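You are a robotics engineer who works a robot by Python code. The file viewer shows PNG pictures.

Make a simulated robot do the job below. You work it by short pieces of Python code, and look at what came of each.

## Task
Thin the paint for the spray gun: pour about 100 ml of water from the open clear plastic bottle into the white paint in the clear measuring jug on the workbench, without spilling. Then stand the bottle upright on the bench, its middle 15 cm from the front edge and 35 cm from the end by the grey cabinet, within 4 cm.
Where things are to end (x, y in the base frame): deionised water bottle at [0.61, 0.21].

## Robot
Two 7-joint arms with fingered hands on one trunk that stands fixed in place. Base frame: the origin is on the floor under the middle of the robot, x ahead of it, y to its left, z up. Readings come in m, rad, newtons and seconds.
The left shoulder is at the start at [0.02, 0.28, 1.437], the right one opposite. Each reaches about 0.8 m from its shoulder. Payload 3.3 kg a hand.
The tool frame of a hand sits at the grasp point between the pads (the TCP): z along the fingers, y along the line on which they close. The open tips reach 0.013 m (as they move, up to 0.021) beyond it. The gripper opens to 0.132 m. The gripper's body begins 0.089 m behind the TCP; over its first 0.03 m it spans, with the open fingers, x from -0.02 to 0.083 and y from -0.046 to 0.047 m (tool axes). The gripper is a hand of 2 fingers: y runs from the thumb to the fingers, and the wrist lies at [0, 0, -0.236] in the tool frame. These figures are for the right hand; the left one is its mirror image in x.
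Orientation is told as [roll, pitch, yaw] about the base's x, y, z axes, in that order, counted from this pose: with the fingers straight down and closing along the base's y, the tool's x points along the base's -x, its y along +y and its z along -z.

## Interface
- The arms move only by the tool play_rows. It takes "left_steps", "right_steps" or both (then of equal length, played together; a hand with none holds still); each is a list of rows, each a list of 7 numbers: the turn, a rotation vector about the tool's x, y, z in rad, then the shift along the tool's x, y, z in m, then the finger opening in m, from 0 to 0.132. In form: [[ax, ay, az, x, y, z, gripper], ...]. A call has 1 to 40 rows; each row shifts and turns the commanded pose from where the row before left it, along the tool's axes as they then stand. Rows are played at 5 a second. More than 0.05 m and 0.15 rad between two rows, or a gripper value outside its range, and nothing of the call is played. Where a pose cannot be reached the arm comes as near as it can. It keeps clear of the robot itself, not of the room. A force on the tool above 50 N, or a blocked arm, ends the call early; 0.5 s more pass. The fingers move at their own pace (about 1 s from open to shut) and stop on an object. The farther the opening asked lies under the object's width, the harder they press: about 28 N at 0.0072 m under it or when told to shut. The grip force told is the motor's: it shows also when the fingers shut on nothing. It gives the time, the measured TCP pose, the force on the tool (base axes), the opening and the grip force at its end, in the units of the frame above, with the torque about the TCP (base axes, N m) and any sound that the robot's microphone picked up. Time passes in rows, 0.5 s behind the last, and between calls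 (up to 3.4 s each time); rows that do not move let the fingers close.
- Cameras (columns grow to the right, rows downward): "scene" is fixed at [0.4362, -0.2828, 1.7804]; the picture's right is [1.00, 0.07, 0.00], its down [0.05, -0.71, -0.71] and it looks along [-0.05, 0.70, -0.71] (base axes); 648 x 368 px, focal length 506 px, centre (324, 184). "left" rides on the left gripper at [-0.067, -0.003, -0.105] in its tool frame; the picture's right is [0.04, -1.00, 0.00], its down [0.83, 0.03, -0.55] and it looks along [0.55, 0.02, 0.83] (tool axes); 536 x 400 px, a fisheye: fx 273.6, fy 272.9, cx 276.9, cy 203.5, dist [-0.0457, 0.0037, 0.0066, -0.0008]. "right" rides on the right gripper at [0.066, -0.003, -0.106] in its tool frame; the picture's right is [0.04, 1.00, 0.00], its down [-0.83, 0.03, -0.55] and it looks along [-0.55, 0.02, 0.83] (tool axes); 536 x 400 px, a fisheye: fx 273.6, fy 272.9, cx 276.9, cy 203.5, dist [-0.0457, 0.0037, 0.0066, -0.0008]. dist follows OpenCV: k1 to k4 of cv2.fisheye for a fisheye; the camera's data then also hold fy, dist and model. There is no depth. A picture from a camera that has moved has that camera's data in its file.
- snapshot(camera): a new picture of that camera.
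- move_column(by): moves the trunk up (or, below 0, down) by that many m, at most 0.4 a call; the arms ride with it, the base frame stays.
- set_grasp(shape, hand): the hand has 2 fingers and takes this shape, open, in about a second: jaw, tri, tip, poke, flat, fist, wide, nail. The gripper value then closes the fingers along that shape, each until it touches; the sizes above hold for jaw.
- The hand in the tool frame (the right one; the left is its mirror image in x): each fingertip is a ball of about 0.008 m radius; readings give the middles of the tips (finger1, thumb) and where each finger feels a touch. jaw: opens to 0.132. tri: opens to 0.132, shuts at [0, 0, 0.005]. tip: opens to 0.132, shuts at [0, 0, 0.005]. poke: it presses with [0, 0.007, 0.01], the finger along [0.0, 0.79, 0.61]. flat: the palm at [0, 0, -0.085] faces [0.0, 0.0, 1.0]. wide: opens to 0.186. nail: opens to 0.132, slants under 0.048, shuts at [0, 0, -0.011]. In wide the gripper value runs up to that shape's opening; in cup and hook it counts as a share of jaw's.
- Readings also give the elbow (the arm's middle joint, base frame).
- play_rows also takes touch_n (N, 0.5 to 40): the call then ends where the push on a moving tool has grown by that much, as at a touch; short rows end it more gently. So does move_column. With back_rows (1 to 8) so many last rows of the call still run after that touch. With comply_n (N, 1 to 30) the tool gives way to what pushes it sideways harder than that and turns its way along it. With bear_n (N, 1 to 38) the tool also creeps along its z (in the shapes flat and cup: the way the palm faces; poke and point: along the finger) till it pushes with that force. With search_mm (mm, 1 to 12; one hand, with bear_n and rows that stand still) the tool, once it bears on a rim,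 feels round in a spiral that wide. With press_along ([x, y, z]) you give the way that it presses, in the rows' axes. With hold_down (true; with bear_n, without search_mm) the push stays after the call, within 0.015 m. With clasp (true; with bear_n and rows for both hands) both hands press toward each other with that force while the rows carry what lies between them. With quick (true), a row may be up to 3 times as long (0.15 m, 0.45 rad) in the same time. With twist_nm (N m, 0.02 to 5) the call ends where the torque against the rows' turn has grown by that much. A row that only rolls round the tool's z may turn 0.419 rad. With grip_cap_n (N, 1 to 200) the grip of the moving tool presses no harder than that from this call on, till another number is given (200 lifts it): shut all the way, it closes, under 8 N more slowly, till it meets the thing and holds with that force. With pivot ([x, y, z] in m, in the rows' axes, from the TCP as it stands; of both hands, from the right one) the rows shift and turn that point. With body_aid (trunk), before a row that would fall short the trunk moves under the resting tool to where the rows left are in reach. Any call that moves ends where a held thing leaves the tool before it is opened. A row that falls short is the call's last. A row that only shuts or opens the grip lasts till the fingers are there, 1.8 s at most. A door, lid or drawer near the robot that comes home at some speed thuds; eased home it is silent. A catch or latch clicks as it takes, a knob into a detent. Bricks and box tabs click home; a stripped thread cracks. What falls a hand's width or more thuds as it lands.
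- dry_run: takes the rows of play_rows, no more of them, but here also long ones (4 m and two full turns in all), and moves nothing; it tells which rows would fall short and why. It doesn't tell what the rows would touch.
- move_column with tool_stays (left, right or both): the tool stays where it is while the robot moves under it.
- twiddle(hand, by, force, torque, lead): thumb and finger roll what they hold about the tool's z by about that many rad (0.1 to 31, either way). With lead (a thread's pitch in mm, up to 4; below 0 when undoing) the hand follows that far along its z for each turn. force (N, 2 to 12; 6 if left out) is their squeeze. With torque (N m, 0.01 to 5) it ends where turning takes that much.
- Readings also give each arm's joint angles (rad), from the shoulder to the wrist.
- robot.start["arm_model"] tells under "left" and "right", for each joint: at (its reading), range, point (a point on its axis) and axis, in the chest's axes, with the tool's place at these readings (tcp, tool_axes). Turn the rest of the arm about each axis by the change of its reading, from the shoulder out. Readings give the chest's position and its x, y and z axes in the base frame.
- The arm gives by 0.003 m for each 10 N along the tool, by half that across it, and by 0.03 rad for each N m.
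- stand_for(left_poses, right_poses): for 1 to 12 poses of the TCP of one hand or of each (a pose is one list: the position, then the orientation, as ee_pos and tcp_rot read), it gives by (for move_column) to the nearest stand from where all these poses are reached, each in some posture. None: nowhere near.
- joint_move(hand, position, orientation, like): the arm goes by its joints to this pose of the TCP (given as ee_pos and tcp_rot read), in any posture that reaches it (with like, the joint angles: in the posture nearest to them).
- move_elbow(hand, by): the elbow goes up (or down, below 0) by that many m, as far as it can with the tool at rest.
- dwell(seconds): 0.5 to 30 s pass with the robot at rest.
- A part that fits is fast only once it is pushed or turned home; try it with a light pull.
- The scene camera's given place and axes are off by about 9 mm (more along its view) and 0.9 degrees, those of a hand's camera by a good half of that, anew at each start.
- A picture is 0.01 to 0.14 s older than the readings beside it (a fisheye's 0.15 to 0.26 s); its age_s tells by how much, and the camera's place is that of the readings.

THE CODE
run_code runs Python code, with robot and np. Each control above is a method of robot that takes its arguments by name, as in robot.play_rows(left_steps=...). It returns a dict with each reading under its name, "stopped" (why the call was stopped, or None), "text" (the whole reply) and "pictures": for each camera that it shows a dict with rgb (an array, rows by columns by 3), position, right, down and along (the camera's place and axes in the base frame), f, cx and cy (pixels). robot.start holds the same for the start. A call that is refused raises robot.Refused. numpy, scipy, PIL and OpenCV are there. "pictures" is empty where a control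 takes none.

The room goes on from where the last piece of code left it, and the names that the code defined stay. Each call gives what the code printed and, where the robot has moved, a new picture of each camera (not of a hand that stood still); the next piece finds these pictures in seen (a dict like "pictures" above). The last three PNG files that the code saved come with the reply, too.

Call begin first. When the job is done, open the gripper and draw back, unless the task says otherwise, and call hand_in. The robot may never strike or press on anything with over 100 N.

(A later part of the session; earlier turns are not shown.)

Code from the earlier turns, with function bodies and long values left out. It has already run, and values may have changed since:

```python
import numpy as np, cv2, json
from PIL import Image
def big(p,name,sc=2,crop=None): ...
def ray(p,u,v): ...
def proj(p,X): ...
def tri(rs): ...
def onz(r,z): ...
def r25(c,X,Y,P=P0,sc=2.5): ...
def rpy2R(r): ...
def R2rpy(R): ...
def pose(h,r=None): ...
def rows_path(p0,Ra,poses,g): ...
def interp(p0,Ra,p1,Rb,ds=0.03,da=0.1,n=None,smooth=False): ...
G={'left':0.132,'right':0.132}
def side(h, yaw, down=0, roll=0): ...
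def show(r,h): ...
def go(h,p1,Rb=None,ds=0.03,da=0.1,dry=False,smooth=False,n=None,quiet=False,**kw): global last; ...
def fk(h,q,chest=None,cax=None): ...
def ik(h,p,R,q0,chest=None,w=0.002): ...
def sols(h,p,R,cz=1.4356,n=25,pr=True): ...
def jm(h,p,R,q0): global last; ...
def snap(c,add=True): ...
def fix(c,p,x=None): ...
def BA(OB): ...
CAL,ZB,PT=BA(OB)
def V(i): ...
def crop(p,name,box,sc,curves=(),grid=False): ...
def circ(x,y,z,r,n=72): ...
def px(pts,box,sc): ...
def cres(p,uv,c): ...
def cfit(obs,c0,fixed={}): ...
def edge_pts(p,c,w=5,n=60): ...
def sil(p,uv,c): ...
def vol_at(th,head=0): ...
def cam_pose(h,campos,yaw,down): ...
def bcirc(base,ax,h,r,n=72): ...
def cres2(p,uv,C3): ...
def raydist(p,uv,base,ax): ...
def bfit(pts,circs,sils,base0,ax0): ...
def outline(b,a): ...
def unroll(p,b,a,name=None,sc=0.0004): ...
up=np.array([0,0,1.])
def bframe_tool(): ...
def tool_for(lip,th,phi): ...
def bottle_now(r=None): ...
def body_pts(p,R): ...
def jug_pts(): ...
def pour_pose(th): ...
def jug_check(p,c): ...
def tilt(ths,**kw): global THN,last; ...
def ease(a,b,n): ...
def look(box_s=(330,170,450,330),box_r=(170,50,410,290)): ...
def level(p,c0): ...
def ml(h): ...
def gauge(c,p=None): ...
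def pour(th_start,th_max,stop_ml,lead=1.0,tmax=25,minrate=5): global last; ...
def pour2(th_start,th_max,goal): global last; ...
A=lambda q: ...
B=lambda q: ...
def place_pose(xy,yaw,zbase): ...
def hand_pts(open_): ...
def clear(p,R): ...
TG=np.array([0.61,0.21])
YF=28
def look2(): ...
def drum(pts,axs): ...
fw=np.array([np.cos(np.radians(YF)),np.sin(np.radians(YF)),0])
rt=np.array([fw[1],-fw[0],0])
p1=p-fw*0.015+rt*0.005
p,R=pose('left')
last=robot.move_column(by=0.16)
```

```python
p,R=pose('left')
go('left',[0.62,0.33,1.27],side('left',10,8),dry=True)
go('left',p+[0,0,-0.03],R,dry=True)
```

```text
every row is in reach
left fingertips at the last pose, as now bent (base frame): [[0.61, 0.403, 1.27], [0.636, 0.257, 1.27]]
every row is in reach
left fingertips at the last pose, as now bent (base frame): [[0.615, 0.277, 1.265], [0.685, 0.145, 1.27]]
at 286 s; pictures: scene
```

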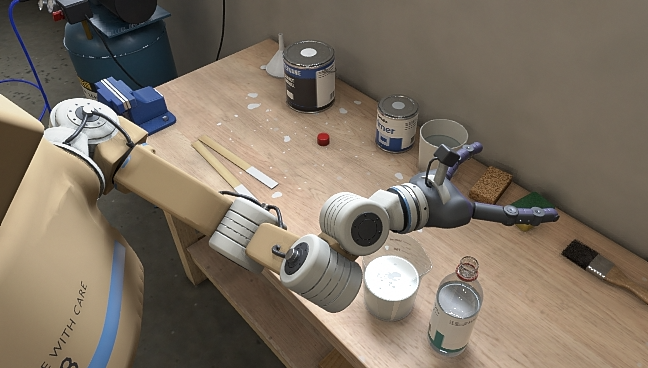

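```python
go('left',[0.62,0.33,1.27],side('left',10,8),ds=0.025,smooth=True)
r=go('left',[0.48,0.46,1.24],side('left',-10,15),dry=True)
if 'every row' in r['text']: go('left',[0.48,0.46,1.24],side('left',-10,15),ds=0.025,smooth=True)
last=robot.dwell(seconds=3)
psF=fix('scene',snap('scene',False));prF=fix('right',snap('right',False));plF=fix('left',snap('left',False))
def ring(p,X,w=14):
    u,v=proj(p,X)[0].astype(int);im=p['rgb'][max(v-w,0):v+w,u-w:u+w].astype(int)
    m=(im[...,0]>1.7*im[...,1])&(im[...,0]>1.7*im[...,2])&(im[...,0]>70);yy,xx=np.nonzero(m)
    return (xx.min()+xx.max())/2+u-w,(yy.min()+yy.max())/2+max(v-w,0)
X=np.array([0.62,0.194,1.099])
X,e=tri([ray(p,*ring(p,X)) for p in (psF,prF)]);print('ring',X,e,'off',np.linalg.norm(X[:2]-TG))
e1=(PT['cBR']-PT['cFR'])[:2];e1/=np.linalg.norm(e1);e2=np.array([-e1[1],e1[0]]);d=X[:2]-PT['cFR'][:2];print('front',d@e1,'end',d@e2)
print('gauge',gauge('scene',psF)[:2])
ol=[(circ(X[0],X[1],ZB+h,r,40),(255,255,0)) for h,r in ((0.024,0.037),(0.2416,0.0138))]+[(circ(*TG,ZB,0.04,40),(0,255,0))]
crop(psF,'a.png',(320,200,520,368),5.5,ol);big(plF,'b.png',2.2)
d=np.abs(psF['rgb'].astype(int)-V(5)['rgb'].astype(int)).max(2)
Image.fromarray(np.clip(d*3,0,255).astype(np.uint8)).resize((1296,736)).save('c.png')
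```

```text
left pos [0.6178, 0.3312, 1.2708] rot [-0.006, -1.428, 0.18] F [0.1, -0.2, -0.9] T [0.02, 0.01, -0.01] w 0.1315 gf 0.1 q [0.719, -0.005, -0.112, 1.93, 0.649, -1.155, 1.073] el [0.2319, 0.2773, 1.0949] stop None
  err [-0.0022  0.0012  0.0008] 0.0033
left hand would fall short: row 5, 7 (row 5: joint 5, 7 at its end (1 is at the shoulder); short by 0.026 m and 0.052 rad; another posture of the arm reaches the last pose; with body_aid the robot looks for a place from which the rows are in reach)
left fingertips at the last pose, as now bent (base frame): [[0.497, 0.53, 1.238], [0.471, 0.384, 1.238]]
ring [0.6197 0.1945 1.1008] [0.0003, 0.0003] off 0.01826151329326803
front 0.14811453205353947 end 0.32557125740122256
gauge (np.float64(94.5), 106)
at 292 s; pictures: scene, right, left, a.png, b.png, c.png
```

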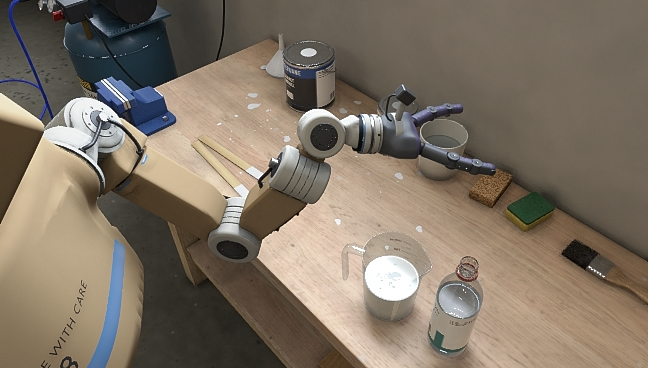

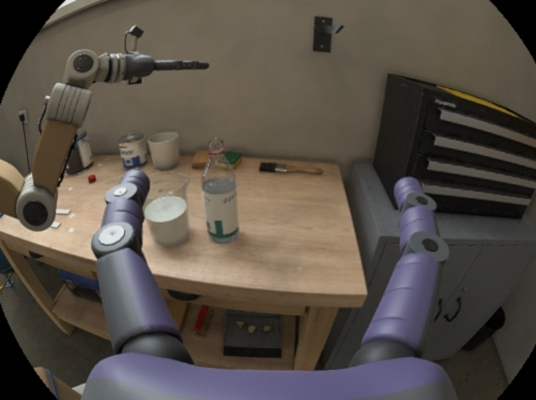

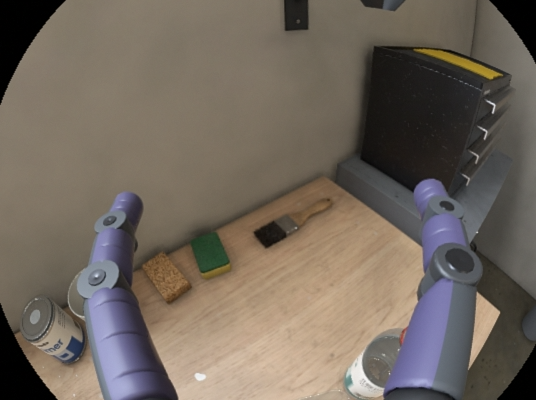

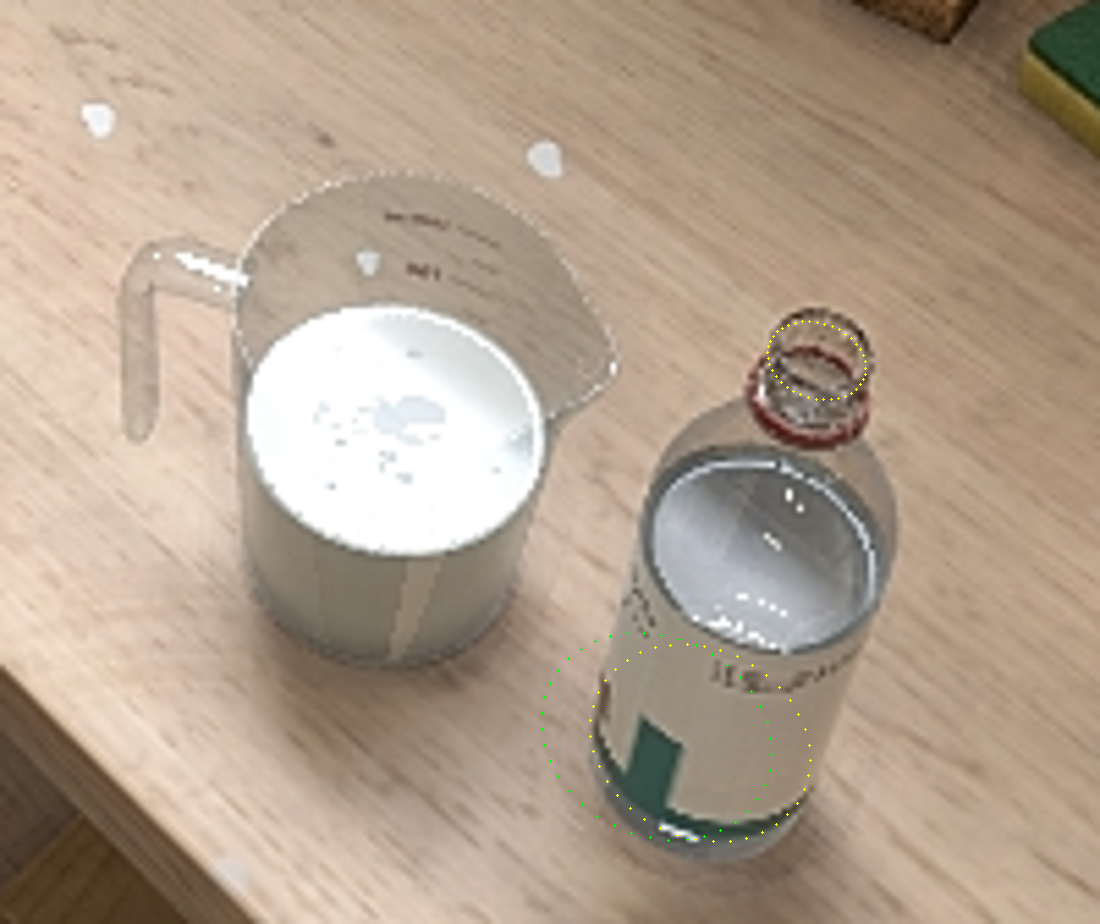

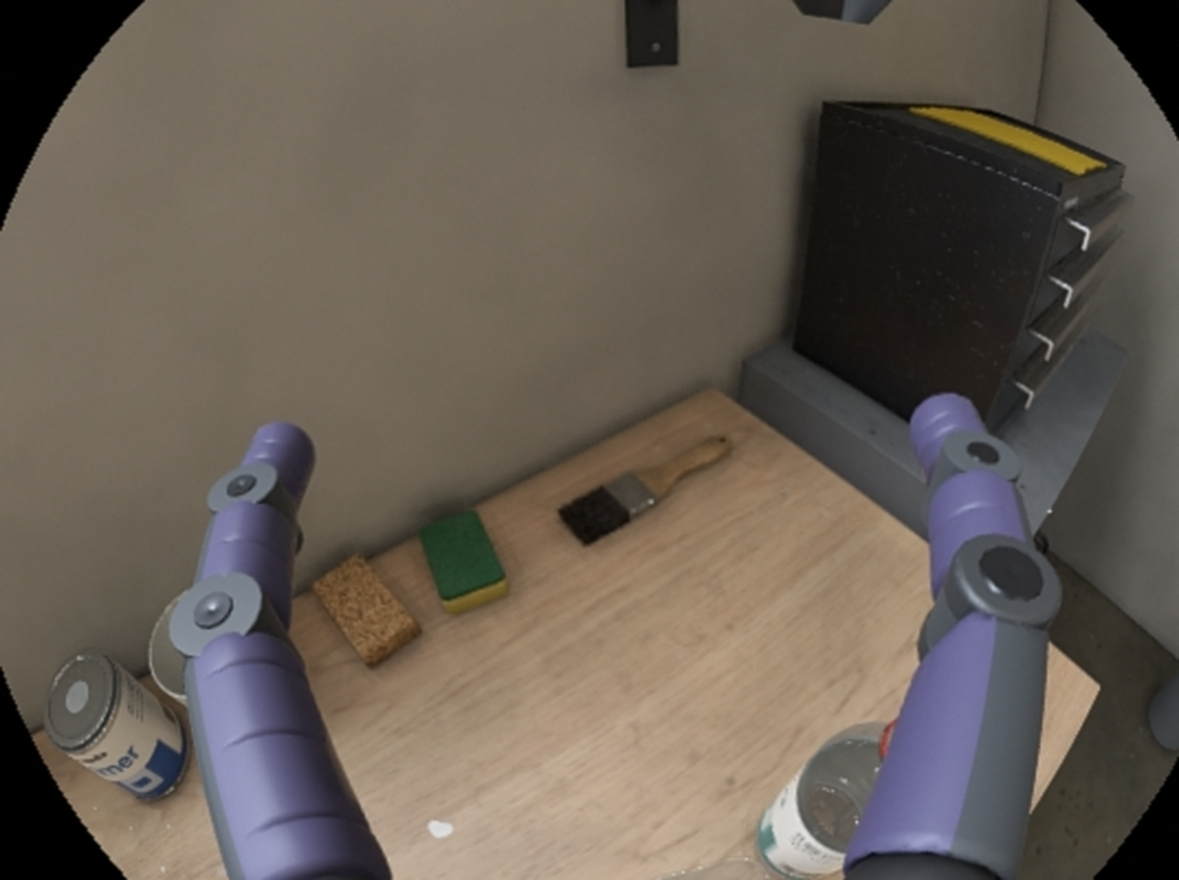

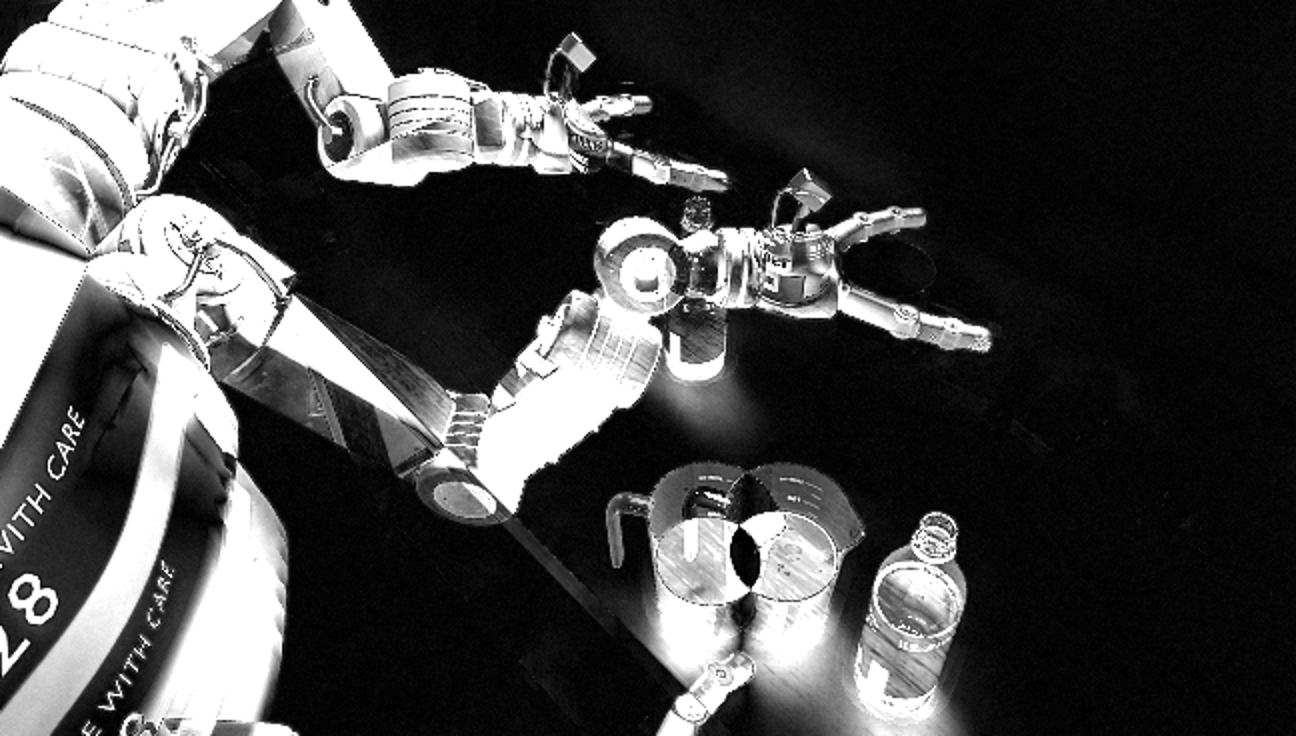

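```python
for tgt,R in (([0.53,0.52,1.27],side('left',25,8)),([0.57,0.48,1.25],side('left',20,5))):
    r=go('left',tgt,R,dry=True)
    if 'every row' in r['text']:
        go('left',tgt,R,ds=0.025,smooth=True);break
last=robot.dwell(seconds=2)
psF=fix('scene',snap('scene',False));prF=fix('right',snap('right',False))
print(tri([ray(p,*ring(p,X)) for p in (psF,prF)]),gauge('scene',psF)[:2])
```

```text
every row is in reach
left fingertips at the last pose, as now bent (base frame): [[0.502, 0.587, 1.268], [0.566, 0.452, 1.268]]
left pos [0.5296, 0.5184, 1.2698] rot [-0.02, -1.434, 0.451] F [-0.7, 0.6, 0.3] T [0.0, 0.01, -0.02] w 0.1315 gf 0.1 q [0.672, 0.017, 0.452, 2.119, 0.309, -1.269, 1.028] el [0.2197, 0.299, 1.0843] stop None
  err [-0.0004 -0.0016 -0.0002] 0.0065
(array([0.6196, 0.1945, 1.101 ]), [0.0002, 0.0002]) (np.float64(95.0), 105)
at 297 s; pictures: scene, right, left
```

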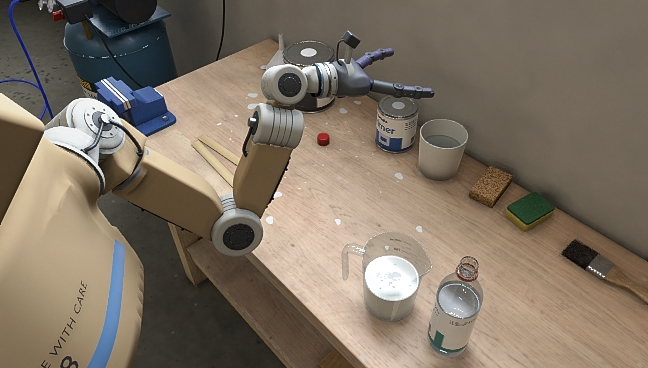

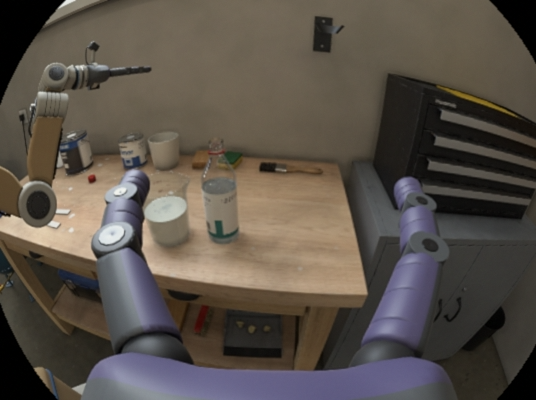

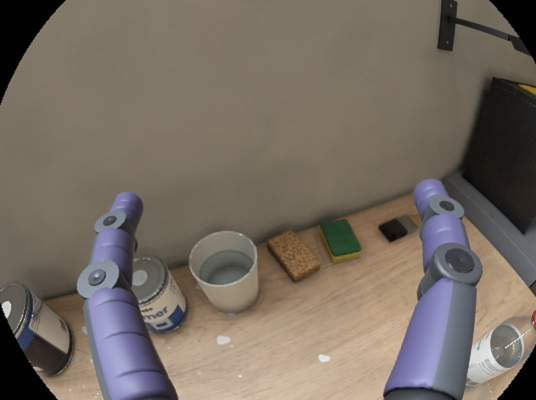

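Request:
hand_in()

```text
Handed in.
```

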